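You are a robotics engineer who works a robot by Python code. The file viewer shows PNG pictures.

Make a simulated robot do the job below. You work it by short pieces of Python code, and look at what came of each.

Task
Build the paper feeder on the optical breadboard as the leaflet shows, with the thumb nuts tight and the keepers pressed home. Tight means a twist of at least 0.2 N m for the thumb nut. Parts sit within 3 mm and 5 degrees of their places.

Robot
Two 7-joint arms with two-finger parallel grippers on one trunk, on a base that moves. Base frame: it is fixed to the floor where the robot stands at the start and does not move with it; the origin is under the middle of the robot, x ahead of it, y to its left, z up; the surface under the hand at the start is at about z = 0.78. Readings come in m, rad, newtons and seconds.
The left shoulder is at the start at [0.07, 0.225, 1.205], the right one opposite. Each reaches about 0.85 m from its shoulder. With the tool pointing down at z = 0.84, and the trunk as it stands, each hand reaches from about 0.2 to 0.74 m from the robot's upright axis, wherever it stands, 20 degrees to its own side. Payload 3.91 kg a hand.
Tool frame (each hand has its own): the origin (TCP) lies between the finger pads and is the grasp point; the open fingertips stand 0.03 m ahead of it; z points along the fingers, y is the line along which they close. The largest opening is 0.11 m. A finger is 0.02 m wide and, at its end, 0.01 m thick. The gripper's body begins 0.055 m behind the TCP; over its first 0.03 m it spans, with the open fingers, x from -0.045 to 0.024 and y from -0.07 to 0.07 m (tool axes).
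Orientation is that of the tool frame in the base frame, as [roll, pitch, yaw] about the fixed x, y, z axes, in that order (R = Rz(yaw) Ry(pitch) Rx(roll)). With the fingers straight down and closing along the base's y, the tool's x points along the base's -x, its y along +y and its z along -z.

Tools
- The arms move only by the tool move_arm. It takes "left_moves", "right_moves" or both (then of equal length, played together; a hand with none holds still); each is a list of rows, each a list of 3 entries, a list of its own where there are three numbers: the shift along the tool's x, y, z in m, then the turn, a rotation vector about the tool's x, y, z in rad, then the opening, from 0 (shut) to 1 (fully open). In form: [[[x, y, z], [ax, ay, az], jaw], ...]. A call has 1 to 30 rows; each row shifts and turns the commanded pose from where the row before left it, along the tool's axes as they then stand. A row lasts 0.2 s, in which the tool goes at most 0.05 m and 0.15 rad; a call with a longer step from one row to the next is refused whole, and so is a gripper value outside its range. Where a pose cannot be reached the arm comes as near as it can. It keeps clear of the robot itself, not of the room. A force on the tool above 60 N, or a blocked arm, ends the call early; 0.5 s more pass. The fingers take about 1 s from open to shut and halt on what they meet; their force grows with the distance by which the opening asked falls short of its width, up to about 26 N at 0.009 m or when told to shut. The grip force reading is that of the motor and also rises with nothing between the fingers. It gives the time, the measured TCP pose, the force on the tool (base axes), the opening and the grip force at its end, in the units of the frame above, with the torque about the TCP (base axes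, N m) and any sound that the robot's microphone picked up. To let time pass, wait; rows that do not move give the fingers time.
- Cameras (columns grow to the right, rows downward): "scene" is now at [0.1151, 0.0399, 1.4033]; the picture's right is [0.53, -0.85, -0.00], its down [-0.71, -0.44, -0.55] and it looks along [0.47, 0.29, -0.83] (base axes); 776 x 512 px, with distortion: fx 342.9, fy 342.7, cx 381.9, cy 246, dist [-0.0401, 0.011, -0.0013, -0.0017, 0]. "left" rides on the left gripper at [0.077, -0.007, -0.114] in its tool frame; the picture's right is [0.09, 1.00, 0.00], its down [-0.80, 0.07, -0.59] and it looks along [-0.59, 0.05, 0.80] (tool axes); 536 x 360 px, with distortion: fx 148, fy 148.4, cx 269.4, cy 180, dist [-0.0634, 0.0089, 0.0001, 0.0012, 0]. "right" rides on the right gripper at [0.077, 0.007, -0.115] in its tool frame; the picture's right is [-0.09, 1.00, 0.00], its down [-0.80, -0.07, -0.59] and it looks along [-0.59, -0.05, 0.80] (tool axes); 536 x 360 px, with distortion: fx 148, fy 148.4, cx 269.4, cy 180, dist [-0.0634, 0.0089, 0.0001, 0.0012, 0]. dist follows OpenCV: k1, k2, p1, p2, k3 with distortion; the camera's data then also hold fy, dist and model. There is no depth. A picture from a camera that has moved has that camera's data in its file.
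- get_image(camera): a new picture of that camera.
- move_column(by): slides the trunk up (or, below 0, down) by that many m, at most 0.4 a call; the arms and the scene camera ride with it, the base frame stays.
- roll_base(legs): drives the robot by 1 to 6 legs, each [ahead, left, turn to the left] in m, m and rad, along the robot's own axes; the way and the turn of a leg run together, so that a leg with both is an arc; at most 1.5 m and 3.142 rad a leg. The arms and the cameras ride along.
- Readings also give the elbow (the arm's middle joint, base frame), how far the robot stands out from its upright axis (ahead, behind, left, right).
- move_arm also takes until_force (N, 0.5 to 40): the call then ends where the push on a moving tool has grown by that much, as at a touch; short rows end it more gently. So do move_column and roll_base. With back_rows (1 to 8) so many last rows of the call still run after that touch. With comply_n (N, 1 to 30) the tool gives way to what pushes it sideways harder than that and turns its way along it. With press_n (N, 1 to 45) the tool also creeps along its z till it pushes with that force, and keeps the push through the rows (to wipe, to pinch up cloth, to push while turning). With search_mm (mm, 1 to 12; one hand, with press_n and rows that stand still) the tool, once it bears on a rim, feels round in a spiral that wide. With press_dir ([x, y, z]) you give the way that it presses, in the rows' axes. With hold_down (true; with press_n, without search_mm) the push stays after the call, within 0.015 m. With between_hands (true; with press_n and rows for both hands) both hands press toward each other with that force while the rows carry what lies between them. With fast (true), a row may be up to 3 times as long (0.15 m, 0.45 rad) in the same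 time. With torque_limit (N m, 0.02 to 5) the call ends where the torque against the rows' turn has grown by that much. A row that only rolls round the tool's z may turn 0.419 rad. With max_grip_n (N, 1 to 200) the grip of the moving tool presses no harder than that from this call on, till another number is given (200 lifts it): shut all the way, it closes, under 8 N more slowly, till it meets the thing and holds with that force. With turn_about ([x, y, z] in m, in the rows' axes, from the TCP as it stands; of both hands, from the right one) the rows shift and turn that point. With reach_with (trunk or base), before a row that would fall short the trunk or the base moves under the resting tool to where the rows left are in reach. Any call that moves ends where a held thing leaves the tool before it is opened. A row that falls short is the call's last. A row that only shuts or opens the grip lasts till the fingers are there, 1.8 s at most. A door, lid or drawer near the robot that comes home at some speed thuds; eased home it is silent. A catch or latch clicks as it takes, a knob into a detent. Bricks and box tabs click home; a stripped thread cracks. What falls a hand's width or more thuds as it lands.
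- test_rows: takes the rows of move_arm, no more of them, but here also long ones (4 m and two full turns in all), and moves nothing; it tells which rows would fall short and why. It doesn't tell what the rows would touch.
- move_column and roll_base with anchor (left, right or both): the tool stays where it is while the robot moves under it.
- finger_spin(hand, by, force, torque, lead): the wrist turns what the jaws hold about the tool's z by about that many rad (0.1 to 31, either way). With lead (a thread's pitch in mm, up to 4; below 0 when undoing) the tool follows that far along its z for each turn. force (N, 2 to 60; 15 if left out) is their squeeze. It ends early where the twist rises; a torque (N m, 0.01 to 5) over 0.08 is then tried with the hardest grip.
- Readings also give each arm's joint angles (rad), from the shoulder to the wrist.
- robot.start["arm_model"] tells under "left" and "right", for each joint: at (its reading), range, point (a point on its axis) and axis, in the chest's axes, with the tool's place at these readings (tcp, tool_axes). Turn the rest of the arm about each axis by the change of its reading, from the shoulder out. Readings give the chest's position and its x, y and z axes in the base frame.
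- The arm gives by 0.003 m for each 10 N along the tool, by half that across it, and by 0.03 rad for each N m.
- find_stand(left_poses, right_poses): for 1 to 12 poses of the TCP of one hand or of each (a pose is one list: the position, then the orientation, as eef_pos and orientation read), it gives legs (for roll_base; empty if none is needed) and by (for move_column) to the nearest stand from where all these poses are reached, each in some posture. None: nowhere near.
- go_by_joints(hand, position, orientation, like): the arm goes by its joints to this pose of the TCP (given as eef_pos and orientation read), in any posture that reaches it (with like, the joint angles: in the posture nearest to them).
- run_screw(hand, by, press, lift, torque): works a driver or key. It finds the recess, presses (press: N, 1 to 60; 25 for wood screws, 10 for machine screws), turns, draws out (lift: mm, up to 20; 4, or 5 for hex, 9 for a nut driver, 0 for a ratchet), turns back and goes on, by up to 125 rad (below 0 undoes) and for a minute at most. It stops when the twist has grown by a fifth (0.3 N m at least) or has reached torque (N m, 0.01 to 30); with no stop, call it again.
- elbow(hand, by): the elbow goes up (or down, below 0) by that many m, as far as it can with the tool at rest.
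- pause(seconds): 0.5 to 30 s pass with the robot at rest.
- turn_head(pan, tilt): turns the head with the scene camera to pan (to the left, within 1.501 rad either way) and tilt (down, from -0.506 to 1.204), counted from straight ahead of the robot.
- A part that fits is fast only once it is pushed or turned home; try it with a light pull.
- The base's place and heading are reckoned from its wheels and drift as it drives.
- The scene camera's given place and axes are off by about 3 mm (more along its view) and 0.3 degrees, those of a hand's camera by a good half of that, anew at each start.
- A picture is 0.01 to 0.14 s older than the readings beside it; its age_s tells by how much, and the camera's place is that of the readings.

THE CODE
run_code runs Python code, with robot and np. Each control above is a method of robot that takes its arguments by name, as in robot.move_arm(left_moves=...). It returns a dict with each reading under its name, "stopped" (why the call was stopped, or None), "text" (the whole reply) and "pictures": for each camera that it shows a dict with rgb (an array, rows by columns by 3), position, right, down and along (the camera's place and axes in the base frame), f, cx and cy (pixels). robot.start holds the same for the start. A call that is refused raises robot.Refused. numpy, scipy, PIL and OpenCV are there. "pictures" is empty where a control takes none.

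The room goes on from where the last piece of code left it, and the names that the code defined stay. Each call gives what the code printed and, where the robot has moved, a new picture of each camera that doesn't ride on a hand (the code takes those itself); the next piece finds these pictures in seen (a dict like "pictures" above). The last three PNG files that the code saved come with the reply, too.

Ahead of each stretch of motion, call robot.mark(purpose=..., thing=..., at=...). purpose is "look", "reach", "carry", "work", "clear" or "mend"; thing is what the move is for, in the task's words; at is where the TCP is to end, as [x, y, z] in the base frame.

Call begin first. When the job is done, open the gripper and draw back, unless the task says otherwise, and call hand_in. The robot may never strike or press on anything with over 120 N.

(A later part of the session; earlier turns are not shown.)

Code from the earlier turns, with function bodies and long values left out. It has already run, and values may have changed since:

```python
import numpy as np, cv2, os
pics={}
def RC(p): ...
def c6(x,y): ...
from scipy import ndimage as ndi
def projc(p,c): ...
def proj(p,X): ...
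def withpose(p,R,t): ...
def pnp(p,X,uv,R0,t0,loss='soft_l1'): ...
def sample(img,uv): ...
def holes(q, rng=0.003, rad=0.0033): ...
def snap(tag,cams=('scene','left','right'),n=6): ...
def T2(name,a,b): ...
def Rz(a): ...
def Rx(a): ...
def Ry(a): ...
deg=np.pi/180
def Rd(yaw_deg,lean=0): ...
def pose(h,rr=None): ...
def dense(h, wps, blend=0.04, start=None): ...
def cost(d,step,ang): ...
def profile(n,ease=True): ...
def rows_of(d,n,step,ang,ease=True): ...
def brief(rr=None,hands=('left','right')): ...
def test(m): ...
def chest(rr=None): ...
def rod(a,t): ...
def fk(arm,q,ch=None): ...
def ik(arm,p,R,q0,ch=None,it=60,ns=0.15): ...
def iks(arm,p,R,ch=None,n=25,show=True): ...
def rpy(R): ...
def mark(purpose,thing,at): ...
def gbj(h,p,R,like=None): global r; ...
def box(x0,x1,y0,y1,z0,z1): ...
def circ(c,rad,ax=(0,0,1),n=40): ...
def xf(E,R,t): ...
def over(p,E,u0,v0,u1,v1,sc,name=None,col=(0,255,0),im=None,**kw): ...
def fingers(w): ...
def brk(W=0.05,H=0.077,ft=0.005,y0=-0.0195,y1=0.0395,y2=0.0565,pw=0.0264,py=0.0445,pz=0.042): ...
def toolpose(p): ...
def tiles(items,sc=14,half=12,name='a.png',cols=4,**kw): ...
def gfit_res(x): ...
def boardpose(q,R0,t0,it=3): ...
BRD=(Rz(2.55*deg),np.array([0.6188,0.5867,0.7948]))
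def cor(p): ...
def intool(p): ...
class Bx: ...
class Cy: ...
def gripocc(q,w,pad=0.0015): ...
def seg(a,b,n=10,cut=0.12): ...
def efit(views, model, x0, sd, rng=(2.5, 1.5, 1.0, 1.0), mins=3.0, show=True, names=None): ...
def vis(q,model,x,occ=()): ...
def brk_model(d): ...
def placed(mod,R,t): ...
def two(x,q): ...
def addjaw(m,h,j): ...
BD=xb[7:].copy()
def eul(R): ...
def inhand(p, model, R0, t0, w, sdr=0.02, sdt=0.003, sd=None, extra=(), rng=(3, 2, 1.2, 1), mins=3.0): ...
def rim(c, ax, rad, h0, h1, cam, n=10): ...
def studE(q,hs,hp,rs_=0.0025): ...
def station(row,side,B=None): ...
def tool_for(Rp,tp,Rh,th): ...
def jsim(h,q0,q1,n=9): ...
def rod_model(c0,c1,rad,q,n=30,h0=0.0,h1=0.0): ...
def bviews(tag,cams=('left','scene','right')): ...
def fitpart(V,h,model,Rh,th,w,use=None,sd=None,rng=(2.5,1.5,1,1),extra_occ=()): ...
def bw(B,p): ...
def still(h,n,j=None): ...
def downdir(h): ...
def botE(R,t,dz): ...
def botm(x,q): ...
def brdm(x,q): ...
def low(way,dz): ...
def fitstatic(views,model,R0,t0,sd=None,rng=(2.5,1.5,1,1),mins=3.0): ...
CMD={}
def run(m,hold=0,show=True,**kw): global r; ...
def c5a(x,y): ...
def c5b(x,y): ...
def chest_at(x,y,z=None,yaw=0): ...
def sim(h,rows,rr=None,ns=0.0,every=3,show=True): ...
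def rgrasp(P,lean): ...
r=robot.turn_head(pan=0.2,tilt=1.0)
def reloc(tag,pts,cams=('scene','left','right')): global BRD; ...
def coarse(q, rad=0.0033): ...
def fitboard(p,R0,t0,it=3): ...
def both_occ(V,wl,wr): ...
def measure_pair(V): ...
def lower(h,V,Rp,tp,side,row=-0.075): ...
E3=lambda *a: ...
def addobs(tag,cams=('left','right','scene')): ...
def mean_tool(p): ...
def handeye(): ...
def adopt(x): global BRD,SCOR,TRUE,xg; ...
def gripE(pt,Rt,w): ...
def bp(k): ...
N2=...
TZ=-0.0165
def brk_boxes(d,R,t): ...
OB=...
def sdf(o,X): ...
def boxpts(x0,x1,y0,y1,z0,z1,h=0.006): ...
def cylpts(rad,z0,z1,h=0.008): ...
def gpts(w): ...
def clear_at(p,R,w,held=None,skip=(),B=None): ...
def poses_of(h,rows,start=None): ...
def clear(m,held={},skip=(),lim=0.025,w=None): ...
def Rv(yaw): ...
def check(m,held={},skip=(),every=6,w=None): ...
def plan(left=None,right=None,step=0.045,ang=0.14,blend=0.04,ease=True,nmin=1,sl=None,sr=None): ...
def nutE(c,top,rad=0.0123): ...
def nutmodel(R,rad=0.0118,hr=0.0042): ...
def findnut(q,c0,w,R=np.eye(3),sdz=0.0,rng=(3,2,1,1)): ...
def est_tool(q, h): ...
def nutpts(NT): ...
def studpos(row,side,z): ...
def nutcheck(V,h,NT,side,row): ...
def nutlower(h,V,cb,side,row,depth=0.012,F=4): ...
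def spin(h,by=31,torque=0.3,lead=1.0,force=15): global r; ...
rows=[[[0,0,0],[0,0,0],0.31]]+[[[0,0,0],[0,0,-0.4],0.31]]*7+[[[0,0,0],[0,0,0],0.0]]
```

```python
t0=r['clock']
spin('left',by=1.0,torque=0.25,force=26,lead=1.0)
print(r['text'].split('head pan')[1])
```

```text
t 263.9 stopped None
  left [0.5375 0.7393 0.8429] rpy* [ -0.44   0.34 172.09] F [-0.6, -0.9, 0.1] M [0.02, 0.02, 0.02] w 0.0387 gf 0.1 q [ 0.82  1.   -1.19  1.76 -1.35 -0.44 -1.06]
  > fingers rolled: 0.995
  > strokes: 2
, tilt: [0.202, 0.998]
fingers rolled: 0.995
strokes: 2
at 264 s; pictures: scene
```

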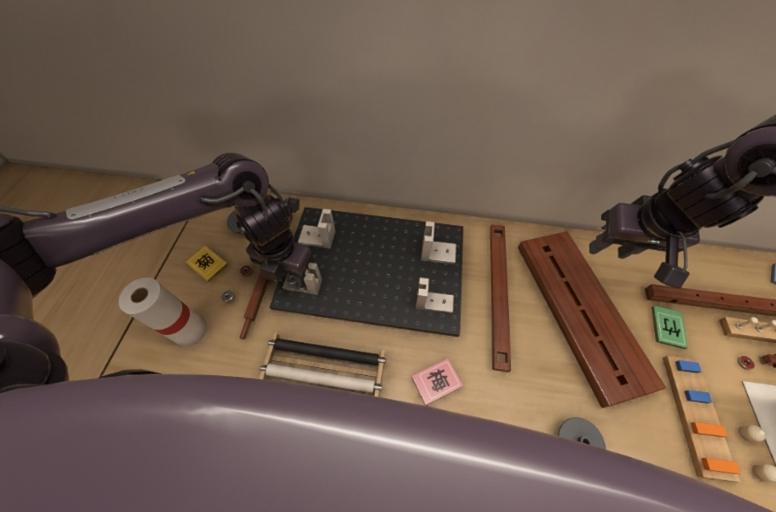

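```python
a,b=snap('Z5',('scene','left'))
def facets(k,c=None,show=None):
    q=intool(pics[k]);qq=cor(pics[k]);c=findnut(q,np.array([0,0,0.0213]) if c is None else c,0.03)
    th=np.arange(0,360,3)*deg;rr=np.arange(0.0095,0.0140,0.0001);X=c+rr[None,:,None]*np.stack([np.cos(th),np.sin(th),0*th],1)[:,None]
    g=q['rgb'].astype(float).mean(2);I=sample(g,proj(q,X.reshape(-1,3)).reshape(len(th),len(rr),2));G=np.abs(I[:,6:]-I[:,:-6]);ro=rr[3:-3][G.argmax(1)];w=G.max(1)
    ro=ro-ndi.uniform_filter1d(ro,10,mode='wrap');w=np.minimum(w,40)*(np.abs(ro)<0.0006);yaw=eul(qq['Rt'])[2]
    out={n:(w*ro*np.exp(1j*n*th)).sum()/w.sum()*2 for n in(8,10,12,14,16,18,20,24)}
    print(k,'yaw',yaw,{n:round(abs(v)*1000,2) for n,v in out.items()},'12-phase in tool %.1f'%(np.angle(out[12])/deg/12%30),'in board %.1f'%((yaw-np.angle(out[12])/deg/12)%30))
for k in('U_left','Z3_left','Z4_left','Z5_left','Y_left','Z0_left','Z1_left','Z2_left'): facets(k)
tiles([(pics[k+'_left'],268,162) for k in('U','Z3','Z4','Z5')],sc=18,half=20,cols=2,gamma=0.7)
```

```text
pts [74] rms 0.18
  x=1.33(0.07) y=-0.04(0.07) R=11.70(0.06) r=4.47(0.09)
U_left yaw -95.04 {8: np.float64(0.01), 10: np.float64(0.06), 12: np.float64(0.11), 14: np.float64(0.04), 16: np.float64(0.04), 18: np.float64(0.03), 20: np.float64(0.01), 24: np.float64(0.01)} 12-phase in tool 6.5 in board 18.5
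pts [74] rms 0.17
  x=-0.66(0.07) y=-0.07(0.07) R=11.59(0.06) r=4.32(0.09)
Z3_left yaw -121.71 {8: np.float64(0.03), 10: np.float64(0.04), 12: np.float64(0.15), 14: np.float64(0.04), 16: np.float64(0.02), 18: np.float64(0.03), 20: np.float64(0.02), 24: np.float64(0.03)} 12-phase in tool 19.5 in board 8.7
pts [73] rms 0.16
  x=-0.78(0.07) y=-0.11(0.07) R=11.60(0.06) r=4.28(0.09)
Z4_left yaw -128.26 {8: np.float64(0.01), 10: np.float64(0.01), 12: np.float64(0.13), 14: np.float64(0.04), 16: np.float64(0.04), 18: np.float64(0.01), 20: np.float64(0.02), 24: np.float64(0.03)} 12-phase in tool 14.9 in board 6.9
pts [74] rms 0.23
  x=0.18(0.08) y=0.26(0.07) R=11.69(0.07) r=4.06(0.09)
Z5_left yaw 172.13 {8: np.float64(0.01), 10: np.float64(0.02), 12: np.float64(0.11), 14: np.float64(0.01), 16: np.float64(0.02), 18: np.float64(0.02), 20: np.float64(0.04), 24: np.float64(0.02)} 12-phase in tool 16.5 in board 5.6
pts [66] rms 0.21
  x=-0.76(0.09) y=-0.41(0.10) R=12.61(0.08) r=3.59(0.15)
Y_left yaw 79.69 {8: np.float64(0.06), 10: np.float64(0.11), 12: np.float64(0.22), 14: np.float64(0.07), 16: np.float64(0.06), 18: np.float64(0.04), 20: np.float64(0.01), 24: np.float64(0.09)} 12-phase in tool 3.4 in board 16.3
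pts [57] rms 0.24
  x=-1.34(0.12) y=-0.11(0.14) R=11.61(0.11) r=3.13(0.15)
Z0_left yaw 126.16 {8: np.float64(0.07), 10: np.float64(0.05), 12: np.float64(0.2), 14: np.float64(0.08), 16: np.float64(0.16), 18: np.float64(0.08), 20: np.float64(0.05), 24: np.float64(0.03)} 12-phase in tool 28.8 in board 7.3
pts [56] rms 0.24
  x=-1.34(0.12) y=-0.23(0.15) R=11.80(0.10) r=3.34(0.34)
Z1_left yaw 101.94 {8: np.float64(0.11), 10: np.float64(0.11), 12: np.float64(0.02), 14: np.float64(0.08), 16: np.float64(0.1), 18: np.float64(0.2), 20: np.float64(0.03), 24: np.float64(0.06)} 12-phase in tool 0.5 in board 11.4
pts [67] rms 0.22
  x=-0.80(0.11) y=-0.47(0.11) R=12.47(0.09) r=3.58(0.17)
Z2_left yaw 78.14 {8: np.float64(0.12), 10: np.float64(0.11), 12: np.float64(0.16), 14: np.float64(0.17), 16: np.float64(0.02), 18: np.float64(0.05), 20: np.float64(0.05), 24: np.float64(0.06)} 12-phase in tool 4.4 in board 13.7
at 264 s; pictures: a.png
```

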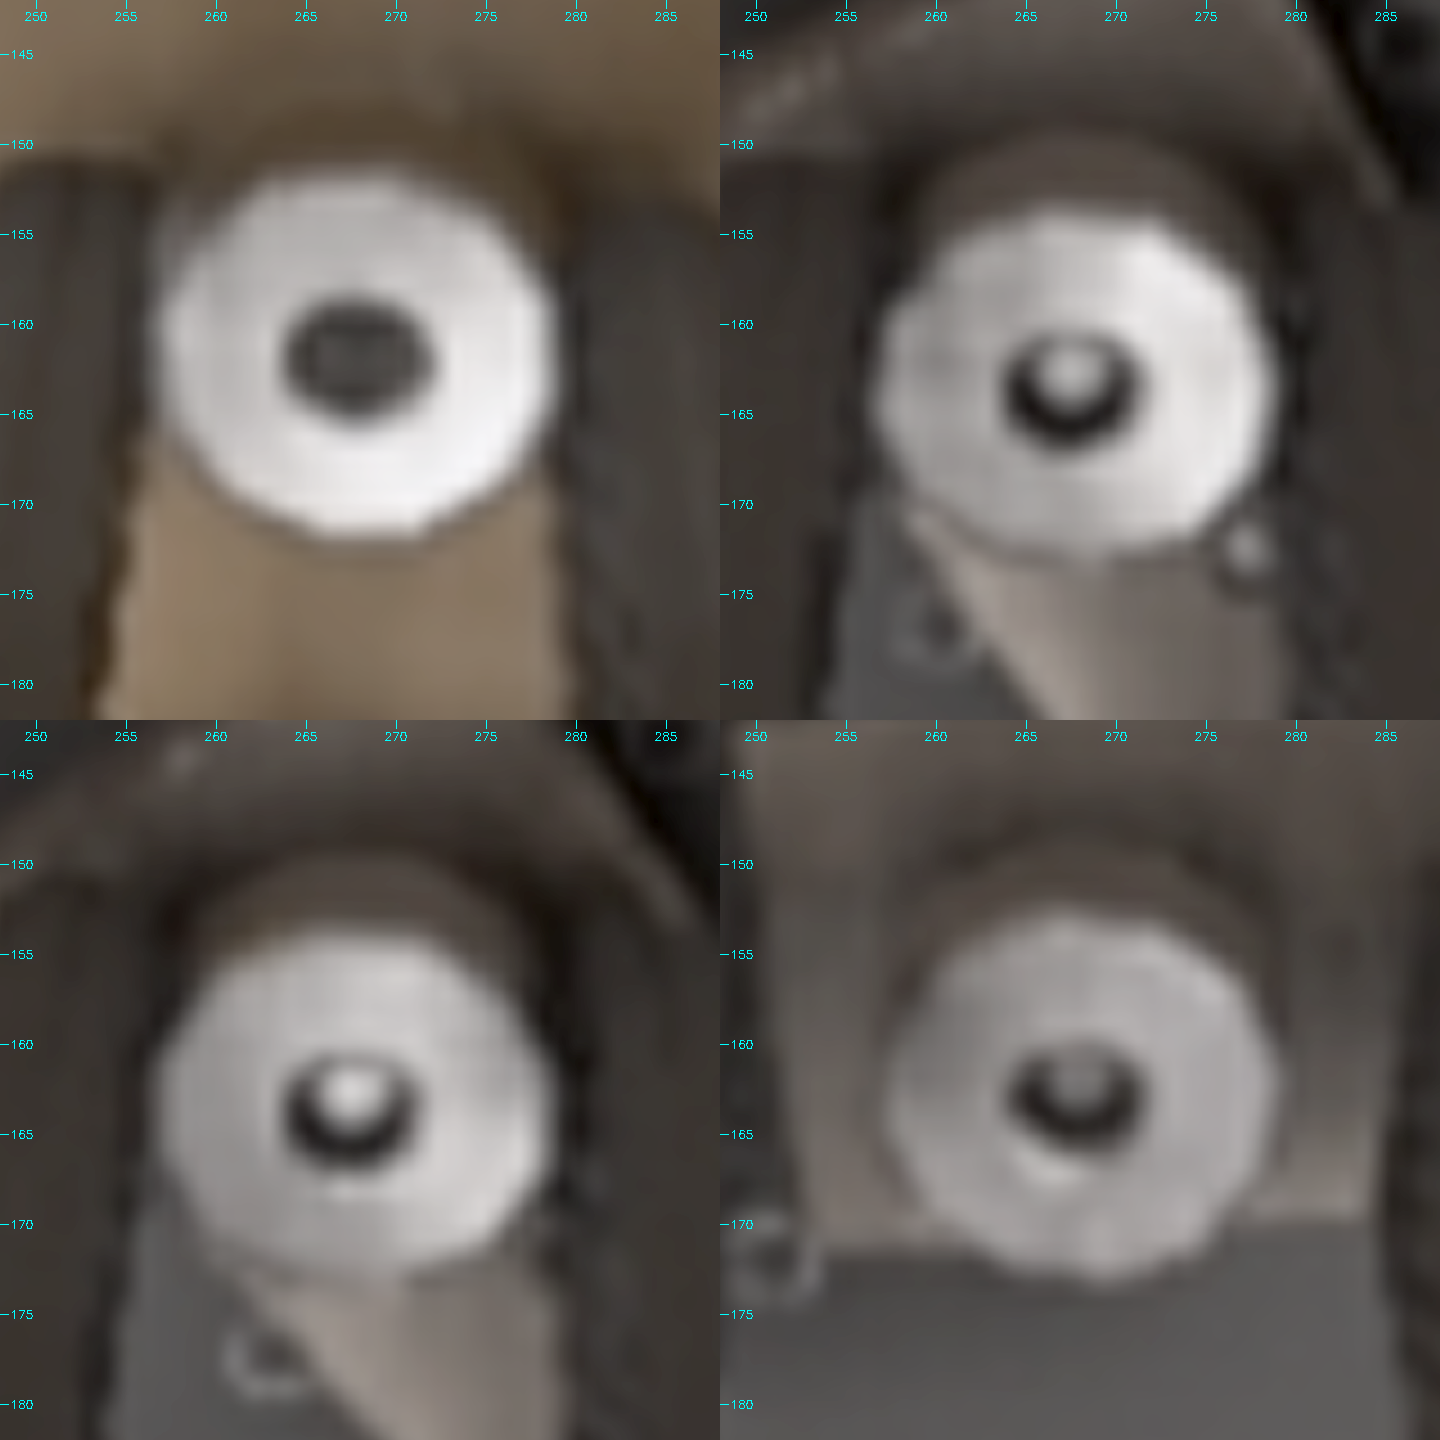

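```python
mark('work','thumb nut',pose('left')[0])
run(still('left',1,0.0),hold=2)
run({'left_moves':[[[0,0,0],[0,0,0.03],0.0]]*14},torque_limit=0.23)
```

```text
meas-cmd left [ 0.  -0.2  0.4] [0. 0. 0.]
t 265.1 stopped None
  left [0.5375 0.7391 0.8433] rpy* [ -0.44   0.34 172.09] F [0.4, 0.8, -0.8] M [-0.03, -0.02, 0.0] w 0.0242 gf 25.7 q [ 0.82  1.   -1.19  1.76 -1.36 -0.44 -1.06]
  > left joints allow a turn about the tool's z of: [1.92, -4.014]
t 268.8 stopped stopped in row 7 (left hand): the torque grew by the amount asked; the commanded pose is now the measured one
  left [0.5365 0.7396 0.8424] rpy* [ -0.32   0.17 162.24] F [-0.3, 0.9, -0.4] M [0.06, -0.01, -0.07] w 0.025 gf 25.8 q [ 0.88  1.01 -1.28  1.76 -1.32 -0.41 -1.22]
  > left joints allow a turn about the tool's z of: [1.745, -4.189]
  > stopped in row 7 (left hand): the torque grew by the amount asked; the commanded pose is now the measured one
at 269 s; pictures: scene
```

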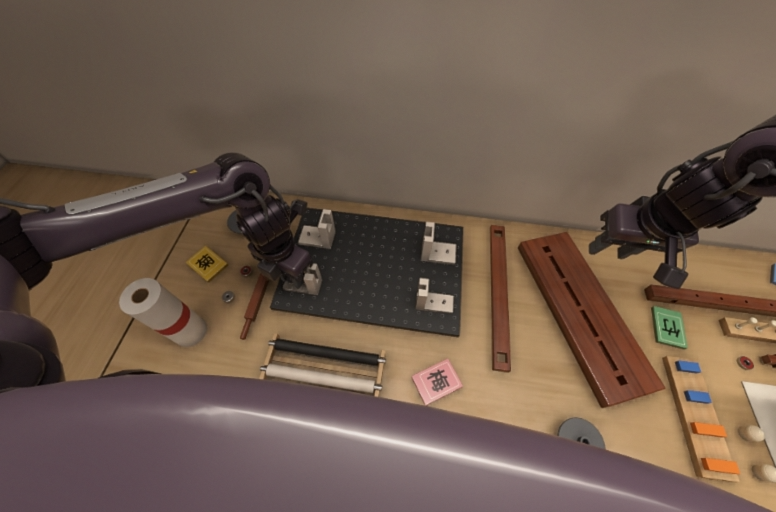

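```python
OB['nutFL']=[Cy(0.0128,0.011,0.0235,np.eye(3),[-0.075,0.1625,0])]
def nut_hover(h,N,yaw,via=(),up=0.075):
    p0,R0=pose(h);Pn=bw(BRD,[N[0],N[1],TZ+0.0325])
    return Pn,plan(**{h:[(p0+[0,0,up*0.6],)]+list(via)+[(Pn+[0,0,0.065],Rv(yaw)),(Pn+[0,0,0.025],)]},step=0.04)
mark('clear','thumb nut',pose('left')[0]+[0,0,0.045])
run(still('left',1,0.33),show=False);CMD.clear()
Pn,m=nut_hover('left',N2,-230);check(m)
```

```text
8 rows: every row is in reach
 clearance left {'fing-FL': (3, 0), 'fing-nutFL': (5, 0), 'body-roll': (18, 7), 'fing-board': (24, 0)}
   5 [0.482 0.867 0.882] [ 0.84  1.44 -1.27  1.9  -1.19 -0.21 -2.01] e 0.000 elbow [0.24 0.99 1.25]
   7 [0.479 0.874 0.843] [ 0.78  1.4  -1.32  1.81 -1.08 -0.24 -2.1 ] e 0.000 elbow [0.25 0.99 1.24]
at 270 s; pictures: scene
```

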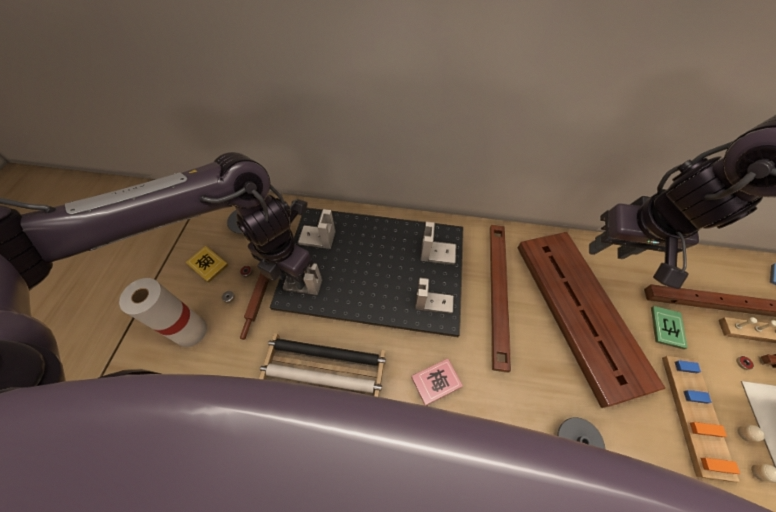

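```python
mark('reach','thumb nut',Pn)
run(m,hold=1)
def ringsearch(q,c0,R,rads,span=0.006,occ=()):
    # coarse search in the part's plane for rings of the given radii
    g=cv2.GaussianBlur(q['rgb'].astype(np.float32),(0,0),0.6);t=np.linspace(0,2*np.pi,36,endpoint=False);U=np.cos(t)[:,None]*R[:,0]+np.sin(t)[:,None]*R[:,1];best=(-1,None)
    for dx in np.arange(-span,span+1e-6,0.0005):
        for dy in np.arange(-span,span+1e-6,0.0005):
            c=c0+R[:,0]*dx+R[:,1]*dy;s_=0
            for rad in rads:
                A=proj(q,c+U*(rad-0.001)).astype(np.float32);B=proj(q,c+U*(rad+0.001)).astype(np.float32)
                s_+=np.sqrt(np.linalg.norm(cv2.remap(g,A[None,:,0],A[None,:,1],1)-cv2.remap(g,B[None,:,0],B[None,:,1],1),axis=-1)).mean()
            if s_>best[0]: best=(s_,c)
    return best[1]
def looknut(tag,h,top):
    a,b=snap(tag,('scene',h));q=cor(b);c0=ringsearch(q,top,np.eye(3),(0.0117,0.0042));cn=findnut(q,c0,r[h+'_grip_width'],rng=(1.5,1,1))
    print('nut',cn,'expected',top,'tcp',q['tcp'],'cmd',CMD.get(h,[None])[0]);tiles([(q,268,158,findnut.E)],sc=10,half=40,cols=1);return q,cn
q,cn=looknut('a','left',bw(BRD,N2))
```

```text
meas-cmd left [ 0.1 -0.4  0.6] [-0.01 -0.11 -0.13]
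t 271.7 stopped None
  left [0.4827 0.874  0.8397] rpy* [ -0.15   0.17 129.87] F [-0.5, -0.2, -0.2] M [0.01, 0.01, 0.04] w 0.0366 gf 0.0 q [ 0.92  1.4  -1.47  1.81 -1.05 -0.23 -2.09]
  > left joints allow a turn about the tool's z of: [0.873, -5.061]
pts [73] rms 0.23
  x=479.74(0.09) y=874.93(0.10) R=11.62(0.08) r=4.06(0.11)
nut [0.4797 0.8749 0.7938] expected [0.4826 0.8744 0.7938] tcp [0.48   0.8738 0.8402] cmd [0.4826 0.8744 0.8391]
at 272 s; pictures: scene, a.png
```

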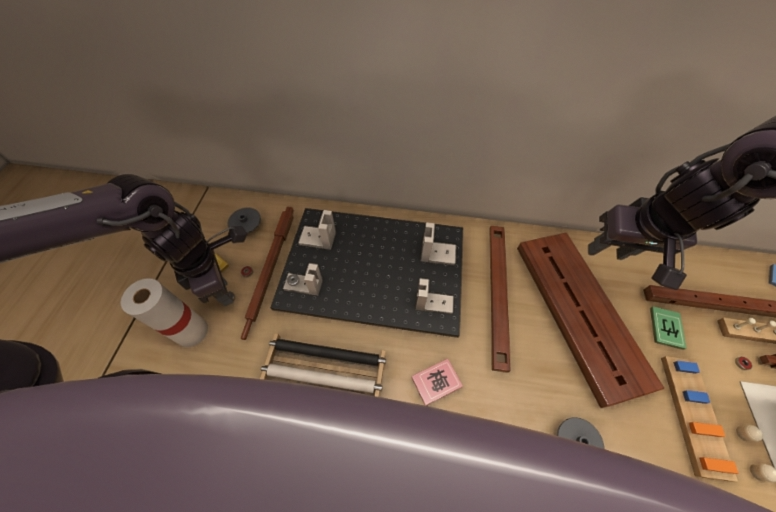

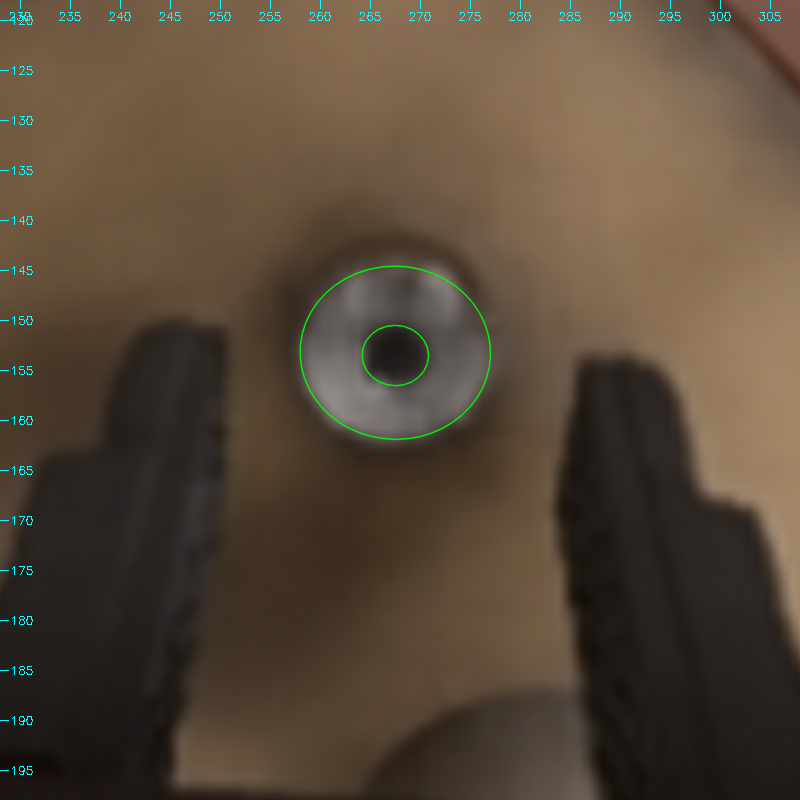

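```python
def gripnut(tag,h,q,cn,yaw):
    Gn=np.array([cn[0],cn[1],cn[2]-0.009+0.030]);mark('reach','thumb nut',Gn)
    m=plan(**{h:[(Gn+[0,0,0.016],Rv(yaw)),(Gn,)],'s'+h[0]:q},step=0.008,blend=0.003)
    run(addjaw(m,h,0.0),hold=1)
    b,=snap(tag,(h,));qU=intool(b);ct=findnut(qU,np.array([0,0,0.0213]),0.024);tiles([(qU,268,160,findnut.E)],sc=12,half=25,cols=1);return ct
NT=gripnut('b','left',q,cn,-230)
def nutcarry(h,NT,row,side,yaw,via):
    Rt=Rv(yaw);Ph=studpos(row,side,0.038)-Rt@NT;p0=CMD[h][0]
    return Ph,plan(**{h:[(p0+[0,0,0.05],)]+via+[(Ph+[0,0,0.03],Rt),(Ph,)]},step=0.04)
Ph,m=nutcarry('left',NT,'rear',1,-110,[([0.58,0.84,0.90],Rv(-170))])
check(m,held={'left':nutpts(NT)},w={'left':0.025})
```

```text
meas-cmd left [0.5 2.5 0.7] [ 0.05 -0.15 -0.14]
t 273.8 stopped None
  left [0.4828 0.878  0.8144] rpy* [ -0.15   0.06 129.98] F [0.1, -0.4, 1.1] M [0.0, -0.03, -0.01] w 0.0246 gf 25.8 q [ 0.88  1.36 -1.5   1.75 -0.98 -0.24 -2.12]
  > left joints allow a turn about the tool's z of: [0.873, -5.061]
pts [48] rms 0.24
  x=1.38(0.14) y=0.23(0.15) R=12.01(0.12) r=3.90(0.18)
18 rows: every row is in reach
 clearance left {'held-table': (10, 0), 'fing-table': (13, 0), 'held-RL': (16, 17), 'body-roll': (17, 0), 'fing-RL': (18, 16)}
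   5 [0.537 0.854 0.887] [ 1.02  1.28 -1.36  1.73 -1.27 -0.2  -1.4 ] e 0.000 elbow [0.29 0.97 1.23]
   11 [0.609 0.802 0.897] [ 1.08  1.   -1.28  1.5  -1.41 -0.25 -0.53] e 0.000 elbow [0.36 0.93 1.21]
   17 [0.659 0.743 0.86 ] [ 1.07  0.72 -1.27  1.21 -1.38 -0.33  0.06] e 0.000 elbow [0.41 0.88 1.18]
at 274 s; pictures: scene, a.png
```

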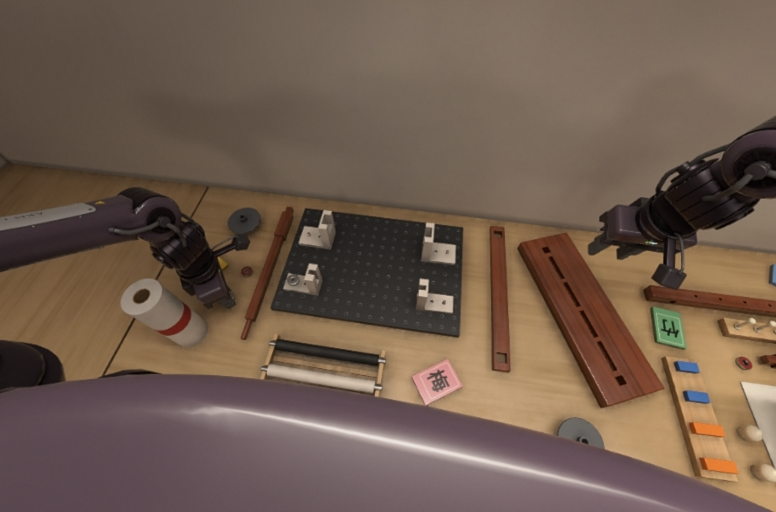

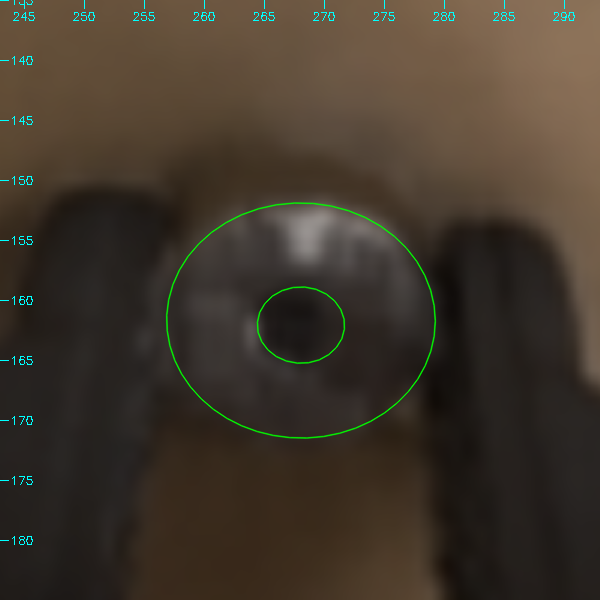

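```python
mark('carry','thumb nut',Ph-[0,0,0.011])
run(m,hold=1)
a,b=snap('c',('scene','left'));V=bviews('c',('left','scene'));ct,cb=nutcheck(V,'left',NT,1,'rear')
```

```text
meas-cmd left [-0.3 -0.3 -0.1] [ 0.03 -0.04 -0.27]
t 277.8 stopped None
  left [0.6621 0.7424 0.8578] rpy* [   0.15    0.06 -110.27] F [0.2, -0.4, -0.6] M [-0.04, -0.01, -0.03] w 0.0246 gf 26.1 q [ 1.25  0.74 -1.58  1.26 -1.28 -0.16  0.16]
  > left joints allow a turn about the tool's z of: [3.491, -2.967]
holes 21 rms 0.19 board [0.6199 0.5769 0.799 ] rpy [-0.05  0.02  2.16]
holes 115 rms 0.12 board [0.6203 0.5799 0.798 ] rpy [ 0.01 -0.21  2.3 ]
pts [74] rms 0.19
  x=0.68(0.07) y=-0.13(0.07) R=11.58(0.06) r=4.37(0.09)
nut in tool [ 0.6753 -0.1302 21.3   ] in board [ 48.4169 162.4465  38.7509] off [-1.5831 -0.0535] tool tilt [0.29 0.02]
at 278 s; pictures: scene, a.png
```

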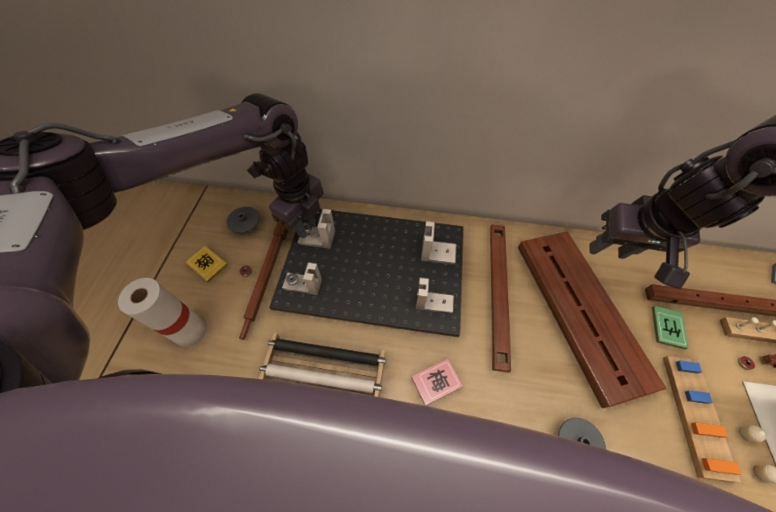

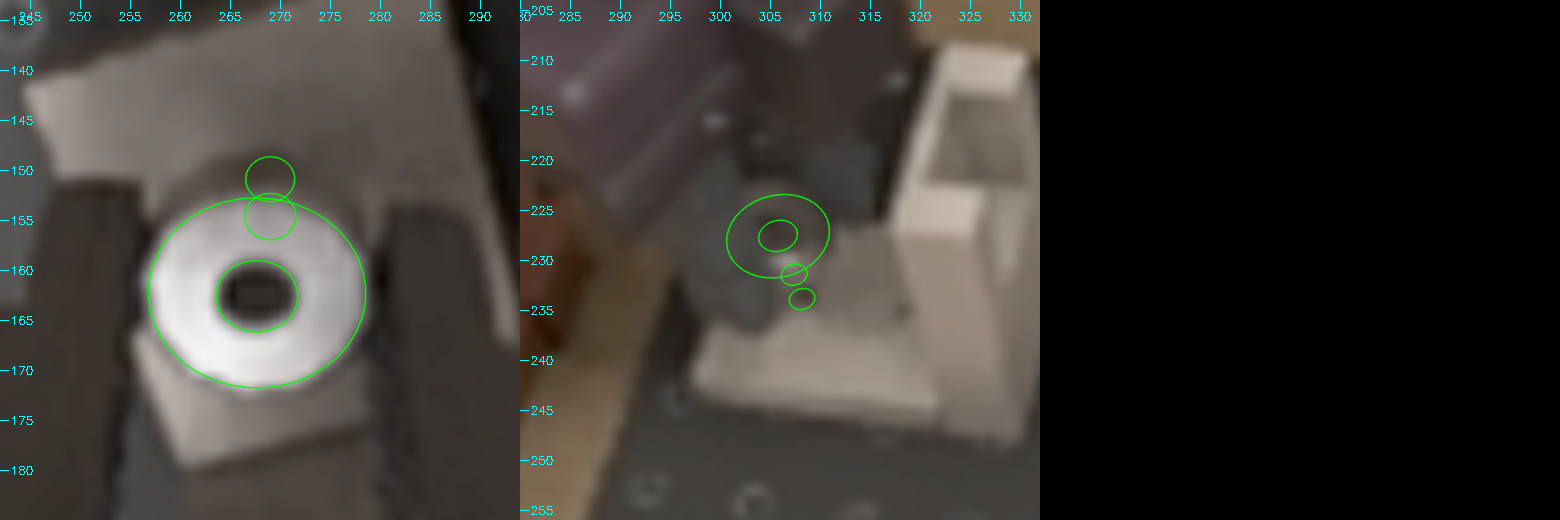

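```python
q=V['left'];oc=gripocc(q,0.0246)+[Cy(0.0128,0,0.012,np.eye(3),cb-[0,0,0.012])]
Rb_,tb_=fitstatic([(q,oc)],brk_model(BD),Rz(np.pi),np.array([0.05,0.1625,0.0008]),sd=[.003,.003,.001,.003,.003,.02])
E=fitstatic.E[0]+[c_ for h_ in q['H'] for c_ in circ(h_[:3],0.0033)]
over(q,E,60,60,400,220,4.5,'a.png',gamma=0.7)
over(V['scene'],circ(cb,0.0117)+circ(cb,0.0044)+xf(fingers(0.0246),q['Rt'],q['tcp']),285,205,330,250,16,'b.png',gamma=0.55);
```

```text
pts [50] rms 0.16
  x=0.56(0.09) y=1.41(0.22) z=0.83(0.58) rx=-0.29(2.99) ry=0.70(2.97) rz=0.54(4.53)
part [ 50.5581 163.9141   1.6315] [   0.02   -0.04 -179.97]
at 278 s; pictures: a.png, b.png
```

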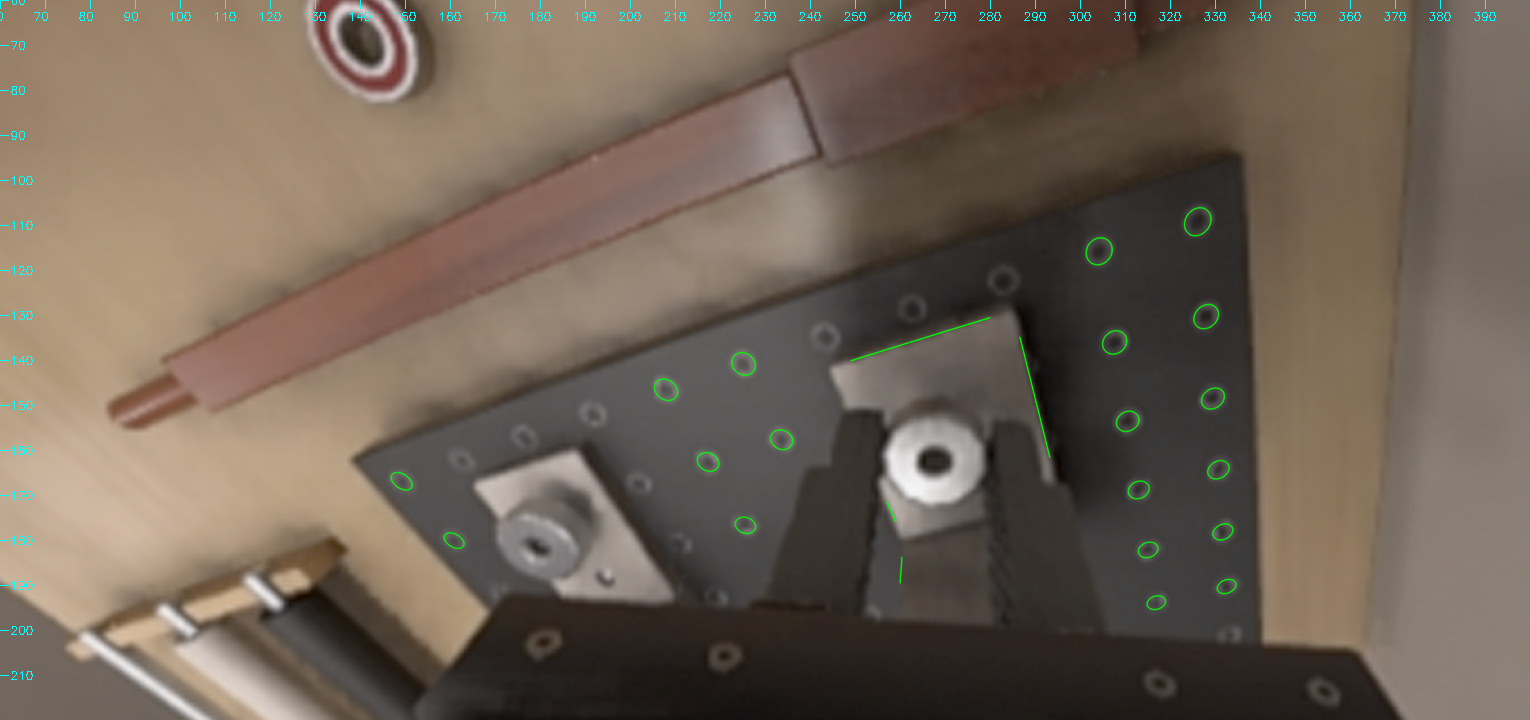

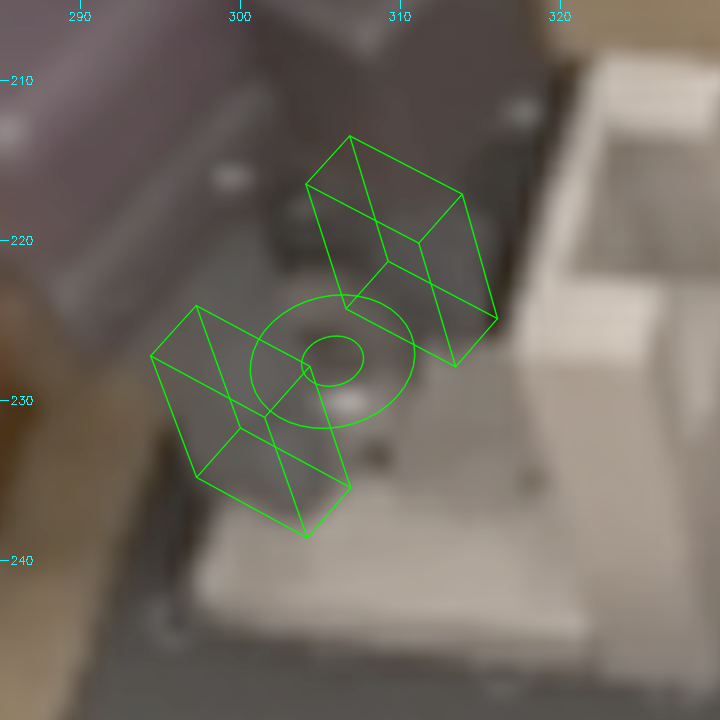

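```python
def room(h):
    l=[x for x in r['text'].split('\n') if x.startswith(h+' joints allow')]
    q7=r[h+'_joint angles'][6];return (q7+2.85,2.85-q7) if h=='left' else (2.85-q7,q7+2.85)
def stroke(h,off=0.0,lim=0.13,pre=0,maxa=5.5):
    A=min(room(h)[0],maxa);n=int(np.ceil(A/0.40));kw={'turn_about':[float(off),0,0.0]} if abs(off)>0.0003 else {}
    z0=pose(h)[0][2];y0=r[h+'_joint angles'][6]
    run({h+'_moves':[[[0,0,0],[0,0,0],0.0]]*pre+[[[0,0,0],[0,0,A/n],0.0]]*n},press_n=4,comply_n=3,torque_limit=lim,show=False,**kw)
    print('stroke: turned %.2f of %.2f, dz %.1f mm'%(abs(r[h+'_joint angles'][6]-y0),A,(pose(h)[0][2]-z0)*1000),pose(h)[0],eul(pose(h)[1]),'F',r[h+'_wrist_force'],'M',r[h+'_moment'],'w',r[h+'_grip_width'],r['stopped'],[l for l in r['text'].split('\n') if 'sound' in l or 'hear' in l])
def regrip(h,back=None,shift=None):
    A=min(room(h)[1],5.5) if back is None else back;n=int(np.ceil(A/0.41))
    rows=[[[0,0,0],[0,0,0],0.30]]
    if shift is not None: rows.append([[float(x) for x in shift[0]],[float(x) for x in shift[1]],0.30])
    run({h+'_moves':rows+[[[0,0,0],[0,0,-A/n],0.30]]*n+[[[0,0,0],[0,0,0],0.0]]},show=False)
    print('regrip',pose(h)[0],'F',r[h+'_wrist_force'],'M',r[h+'_moment'],'w',r[h+'_grip_width'],r['stopped'])
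nutlower('left',V,cb,1,'rear',depth=0.015)
mark('work','thumb nut',pose('left')[0]-[0,0,0.006])
stroke('left',off=0.0008,pre=2)
a,b=snap('d',('scene','left'));V=bviews('d',('left','scene'));ct,cb=nutcheck(V,'left',NT,1,'rear');print(V['left']['tcp'])
```

```text
t 279.9 stopped stopped in row 8 (left hand): the force on the tool changed by as much as was asked; the commanded pose now lies on the row's line, as far along as the tool got
  left [0.6642 0.7427 0.8514] rpy* [   0.15    0.   -109.76] F [-0.1, -1.2, 0.8] M [0.0, 0.0, -0.03] w 0.0246 gf 26.2 q [ 1.24  0.73 -1.58  1.24 -1.26 -0.16  0.15]
  > left joints allow a turn about the tool's z of: [3.491, -2.967]
  > stopped in row 8 (left hand): the force on the tool changed by as much as was asked; the commanded pose now lies on the row's line, as far along as the tool got
stroke: turned 2.82 of 3.00, dz -6.8 mm [0.6636 0.7472 0.8446] [ 0.03  0.23 78.01] F [-1.1, 0.5, 3.8] M [0.02, 0.05, 0.06] w 0.0246 None []
holes 33 rms 0.09 board [0.6181 0.5801 0.7994] rpy [0.06 0.15 2.13]
holes 115 rms 0.12 board [0.6204 0.5799 0.7978] rpy [-0.02 -0.16  2.31]
pts [60] rms 0.22
  x=0.82(0.10) y=-0.01(0.10) R=12.54(0.08) r=3.72(0.14)
nut in tool [ 0.8235 -0.0089 21.3   ] in board [ 50.2589 163.504   25.7978] off [0.2589 1.004 ] tool tilt [-0.01 -0.2 ]
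[0.0505 0.1644 0.0471]
at 283 s; pictures: scene, a.png
```

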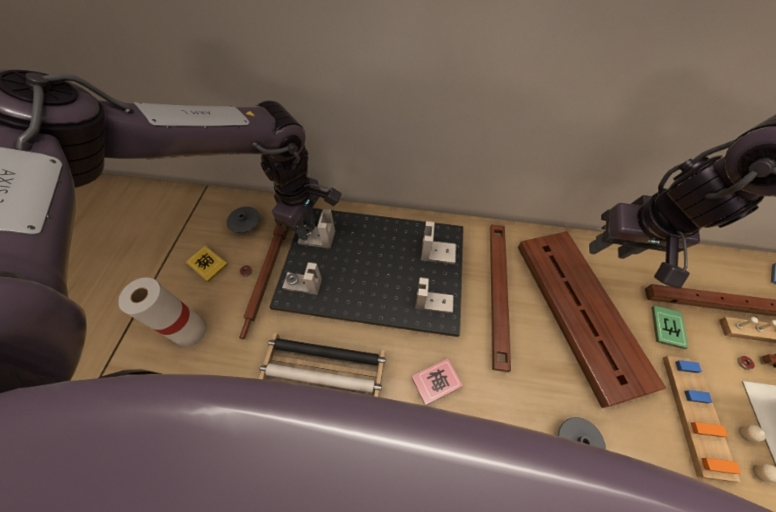

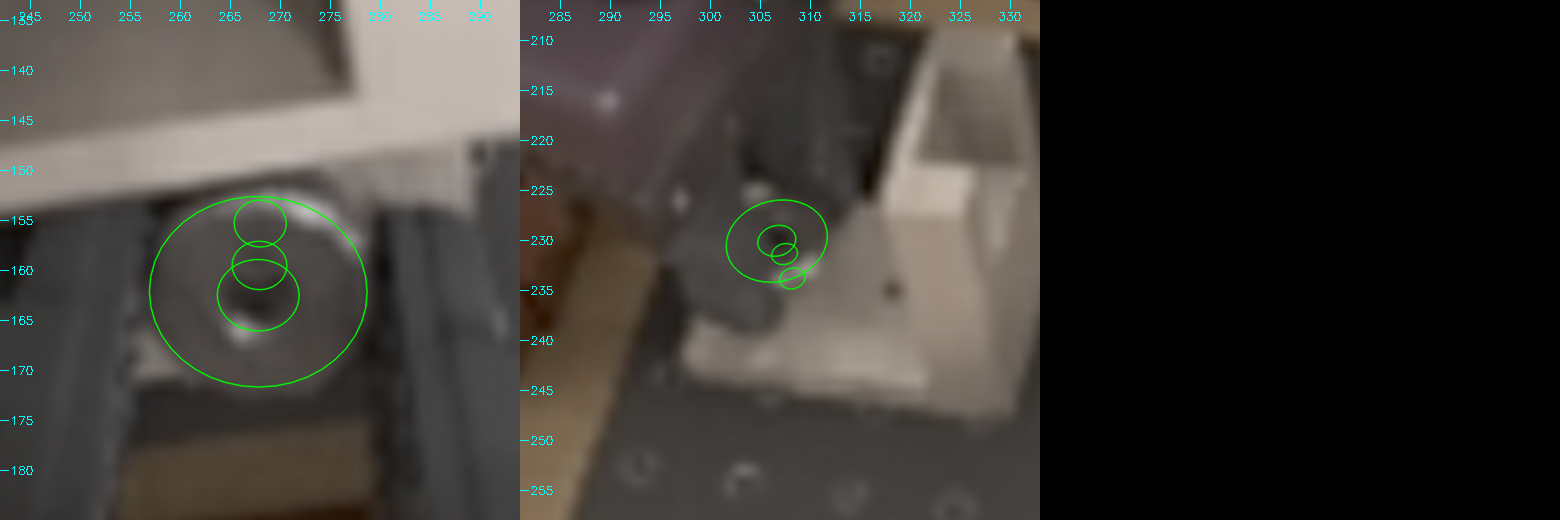

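```python
q=V['left'];sh=q['Rt'].T@np.array([-0.0003,-0.0013,0.0003])
mark('work','thumb nut',pose('left')[0]-[0,0,0.003])
for i in range(3):
    regrip('left',shift=(sh,[0,0,0]) if i==0 else None)
    if r['stopped']: break
    stroke('left')
    if r['stopped']: break
a,b=snap('e',('scene','left'));V=bviews('e',('left','scene'));ct,cb=nutcheck(V,'left',NT,1,'rear');print(V['left']['tcp'])
```

```text
regrip [0.6641 0.7459 0.8426] F [2.0, -0.5, -0.3] M [-0.02, -0.01, -0.02] w 0.0246 None
stroke: turned 5.07 of 5.40, dz -1.3 mm [0.664  0.7463 0.8413] [ 0.03  0.17 83.91] F [0.1, 0.3, 2.3] M [-0.03, -0.05, 0.02] w 0.0246 None []
regrip [0.6644 0.7452 0.8423] F [0.4, 0.4, 0.0] M [0.0, -0.03, 0.02] w 0.0246 None
stroke: turned 5.01 of 5.34, dz -1.6 mm [0.6637 0.7458 0.8407] [ 0.03  0.11 85.46] F [0.7, 4.8, 4.4] M [0.1, 0.04, 0.02] w 0.0246 None []
regrip [0.6644 0.7452 0.8402] F [-0.4, 1.6, -0.4] M [-0.01, 0.02, 0.05] w 0.0246 None
stroke: turned 5.06 of 5.39, dz -1.0 mm [0.6633 0.745  0.8392] [-0.09  0.   84.95] F [-0.1, 1.6, 5.5] M [-0.01, 0.01, 0.04] w 0.0246 None []
holes 34 rms 0.07 board [0.6181 0.5793 0.7989] rpy [-0.09  0.14  2.32]
holes 115 rms 0.11 board [0.6204 0.5799 0.7978] rpy [-0.02 -0.13  2.31]
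pts [31] rms 0.28
  x=-0.32(0.19) y=-0.62(0.17) R=12.22(0.15) r=4.82(0.21)
nut in tool [-0.3221 -0.622  21.3   ] in board [ 50.7029 162.8396  18.6248] off [0.7029 0.3396] tool tilt [ 0.19 -0.07]
[0.05   0.1626 0.0399]
at 308 s; pictures: scene, a.png
```

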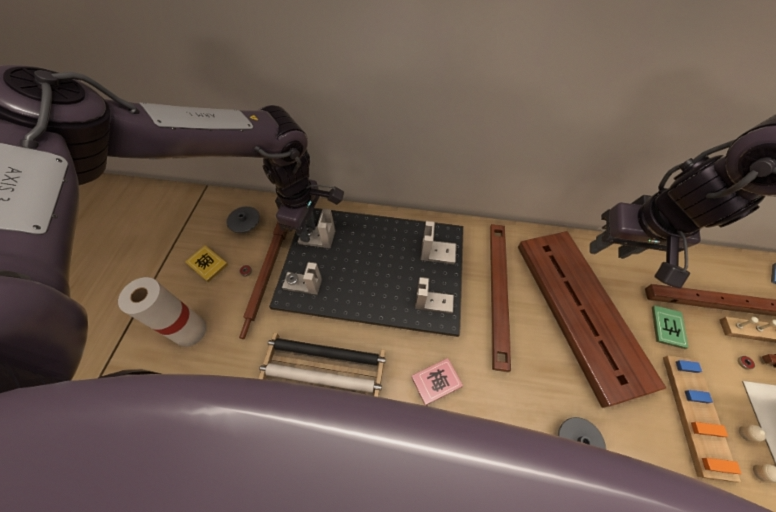

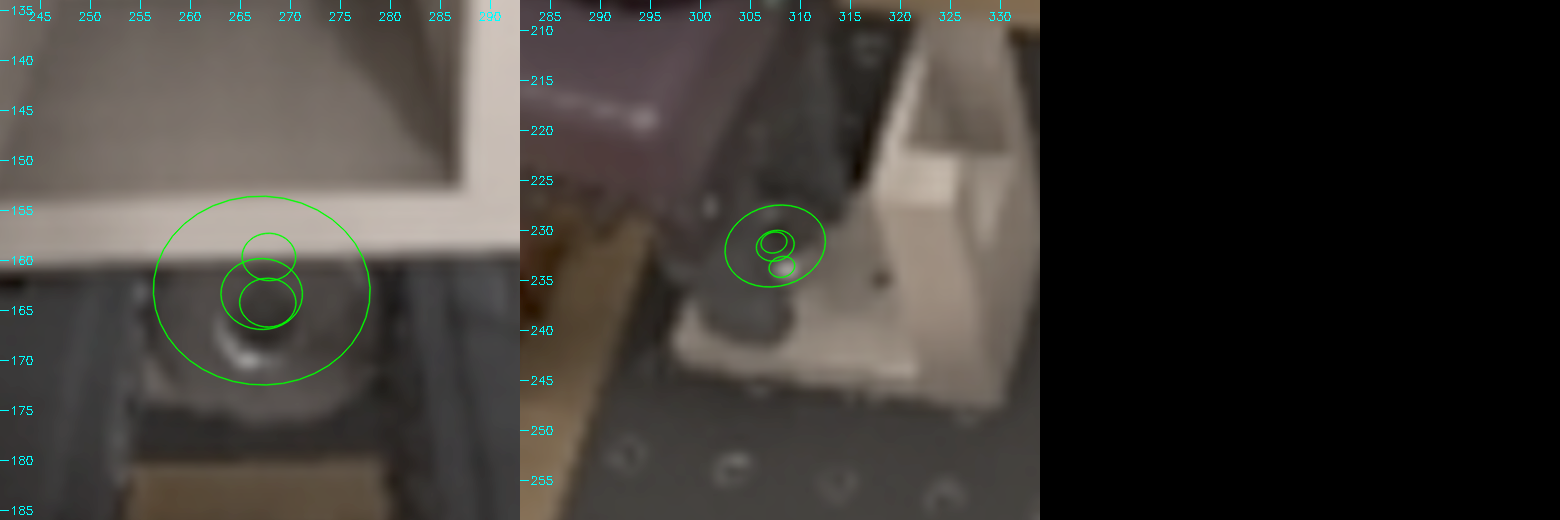

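```python
def stroke2(h,lim=0.13,maxa=5.5,per=0.40):
    A=min(room(h)[0],maxa);n=int(np.ceil(A/per));y0=r[h+'_joint angles'][6]
    run({h+'_moves':[[[0,0,0],[0,0,A/n],0.0]]*n},torque_limit=lim,show=False)
    print('stroke: turned %.2f of %.2f'%(abs(r[h+'_joint angles'][6]-y0),A),pose(h)[0],eul(pose(h)[1]),'F',r[h+'_wrist_force'],'M',r[h+'_moment'],'w',r[h+'_grip_width'],r['stopped'],[l for l in r['text'].split('\n') if 'sound' in l or 'hear' in l])
mark('work','thumb nut',pose('left')[0]+[0,0,0.003])
for i in range(4):
    regrip('left',shift=([0,0,-0.0042],[0,0,0]) if i==0 else None)
    if r['stopped']: break
    stroke2('left',lim=0.16)
    if r['stopped']: break
a,b=snap('f',('scene','left'));V=bviews('f',('left','scene'));print(V['left']['tcp'])
def nutview(V,row,side,z=0.0232):
    c=[0.05 if row=='rear' else -0.075,side*0.1625,z];E=circ(c,0.0117)+circ(c,0.0044)
    tiles([(V[k],*proj(V[k],c)[0],E) for k in V],sc=14,half=22,cols=len(V),gamma=0.7)
nutview(V,'rear',1)
```

```text
regrip [0.6632 0.7445 0.8421] F [0.9, -0.6, 0.1] M [-0.07, -0.03, 0.0] w 0.0246 None
stroke: turned 4.99 of 5.38 [0.6642 0.7444 0.841 ] [ 0.15 -0.06 84.49] F [-2.6, -1.1, 1.0] M [0.02, -0.03, -0.02] w 0.0246 None []
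regrip [0.664  0.7445 0.8412] F [-0.8, 1.7, -0.1] M [0.02, 0.0, 0.01] w 0.0249 None
stroke: turned 2.98 of 5.36 [0.6641 0.7446 0.8409] [   0.09   -0.23 -152.27] F [-0.3, 0.7, -0.5] M [0.04, 0.02, -0.1] w 0.0246 stopped in row 9 (left hand): the torque grew by the amount asked; the commanded pose is now the measured one []
holes 40 rms 0.11 board [0.62   0.5782 0.7999] rpy [-0.15 -0.25  2.31]
holes 115 rms 0.11 board [0.6205 0.5798 0.7977] rpy [ 0.08 -0.12  2.31]
[0.0503 0.1625 0.0425]
at 325 s; pictures: scene, a.png
```

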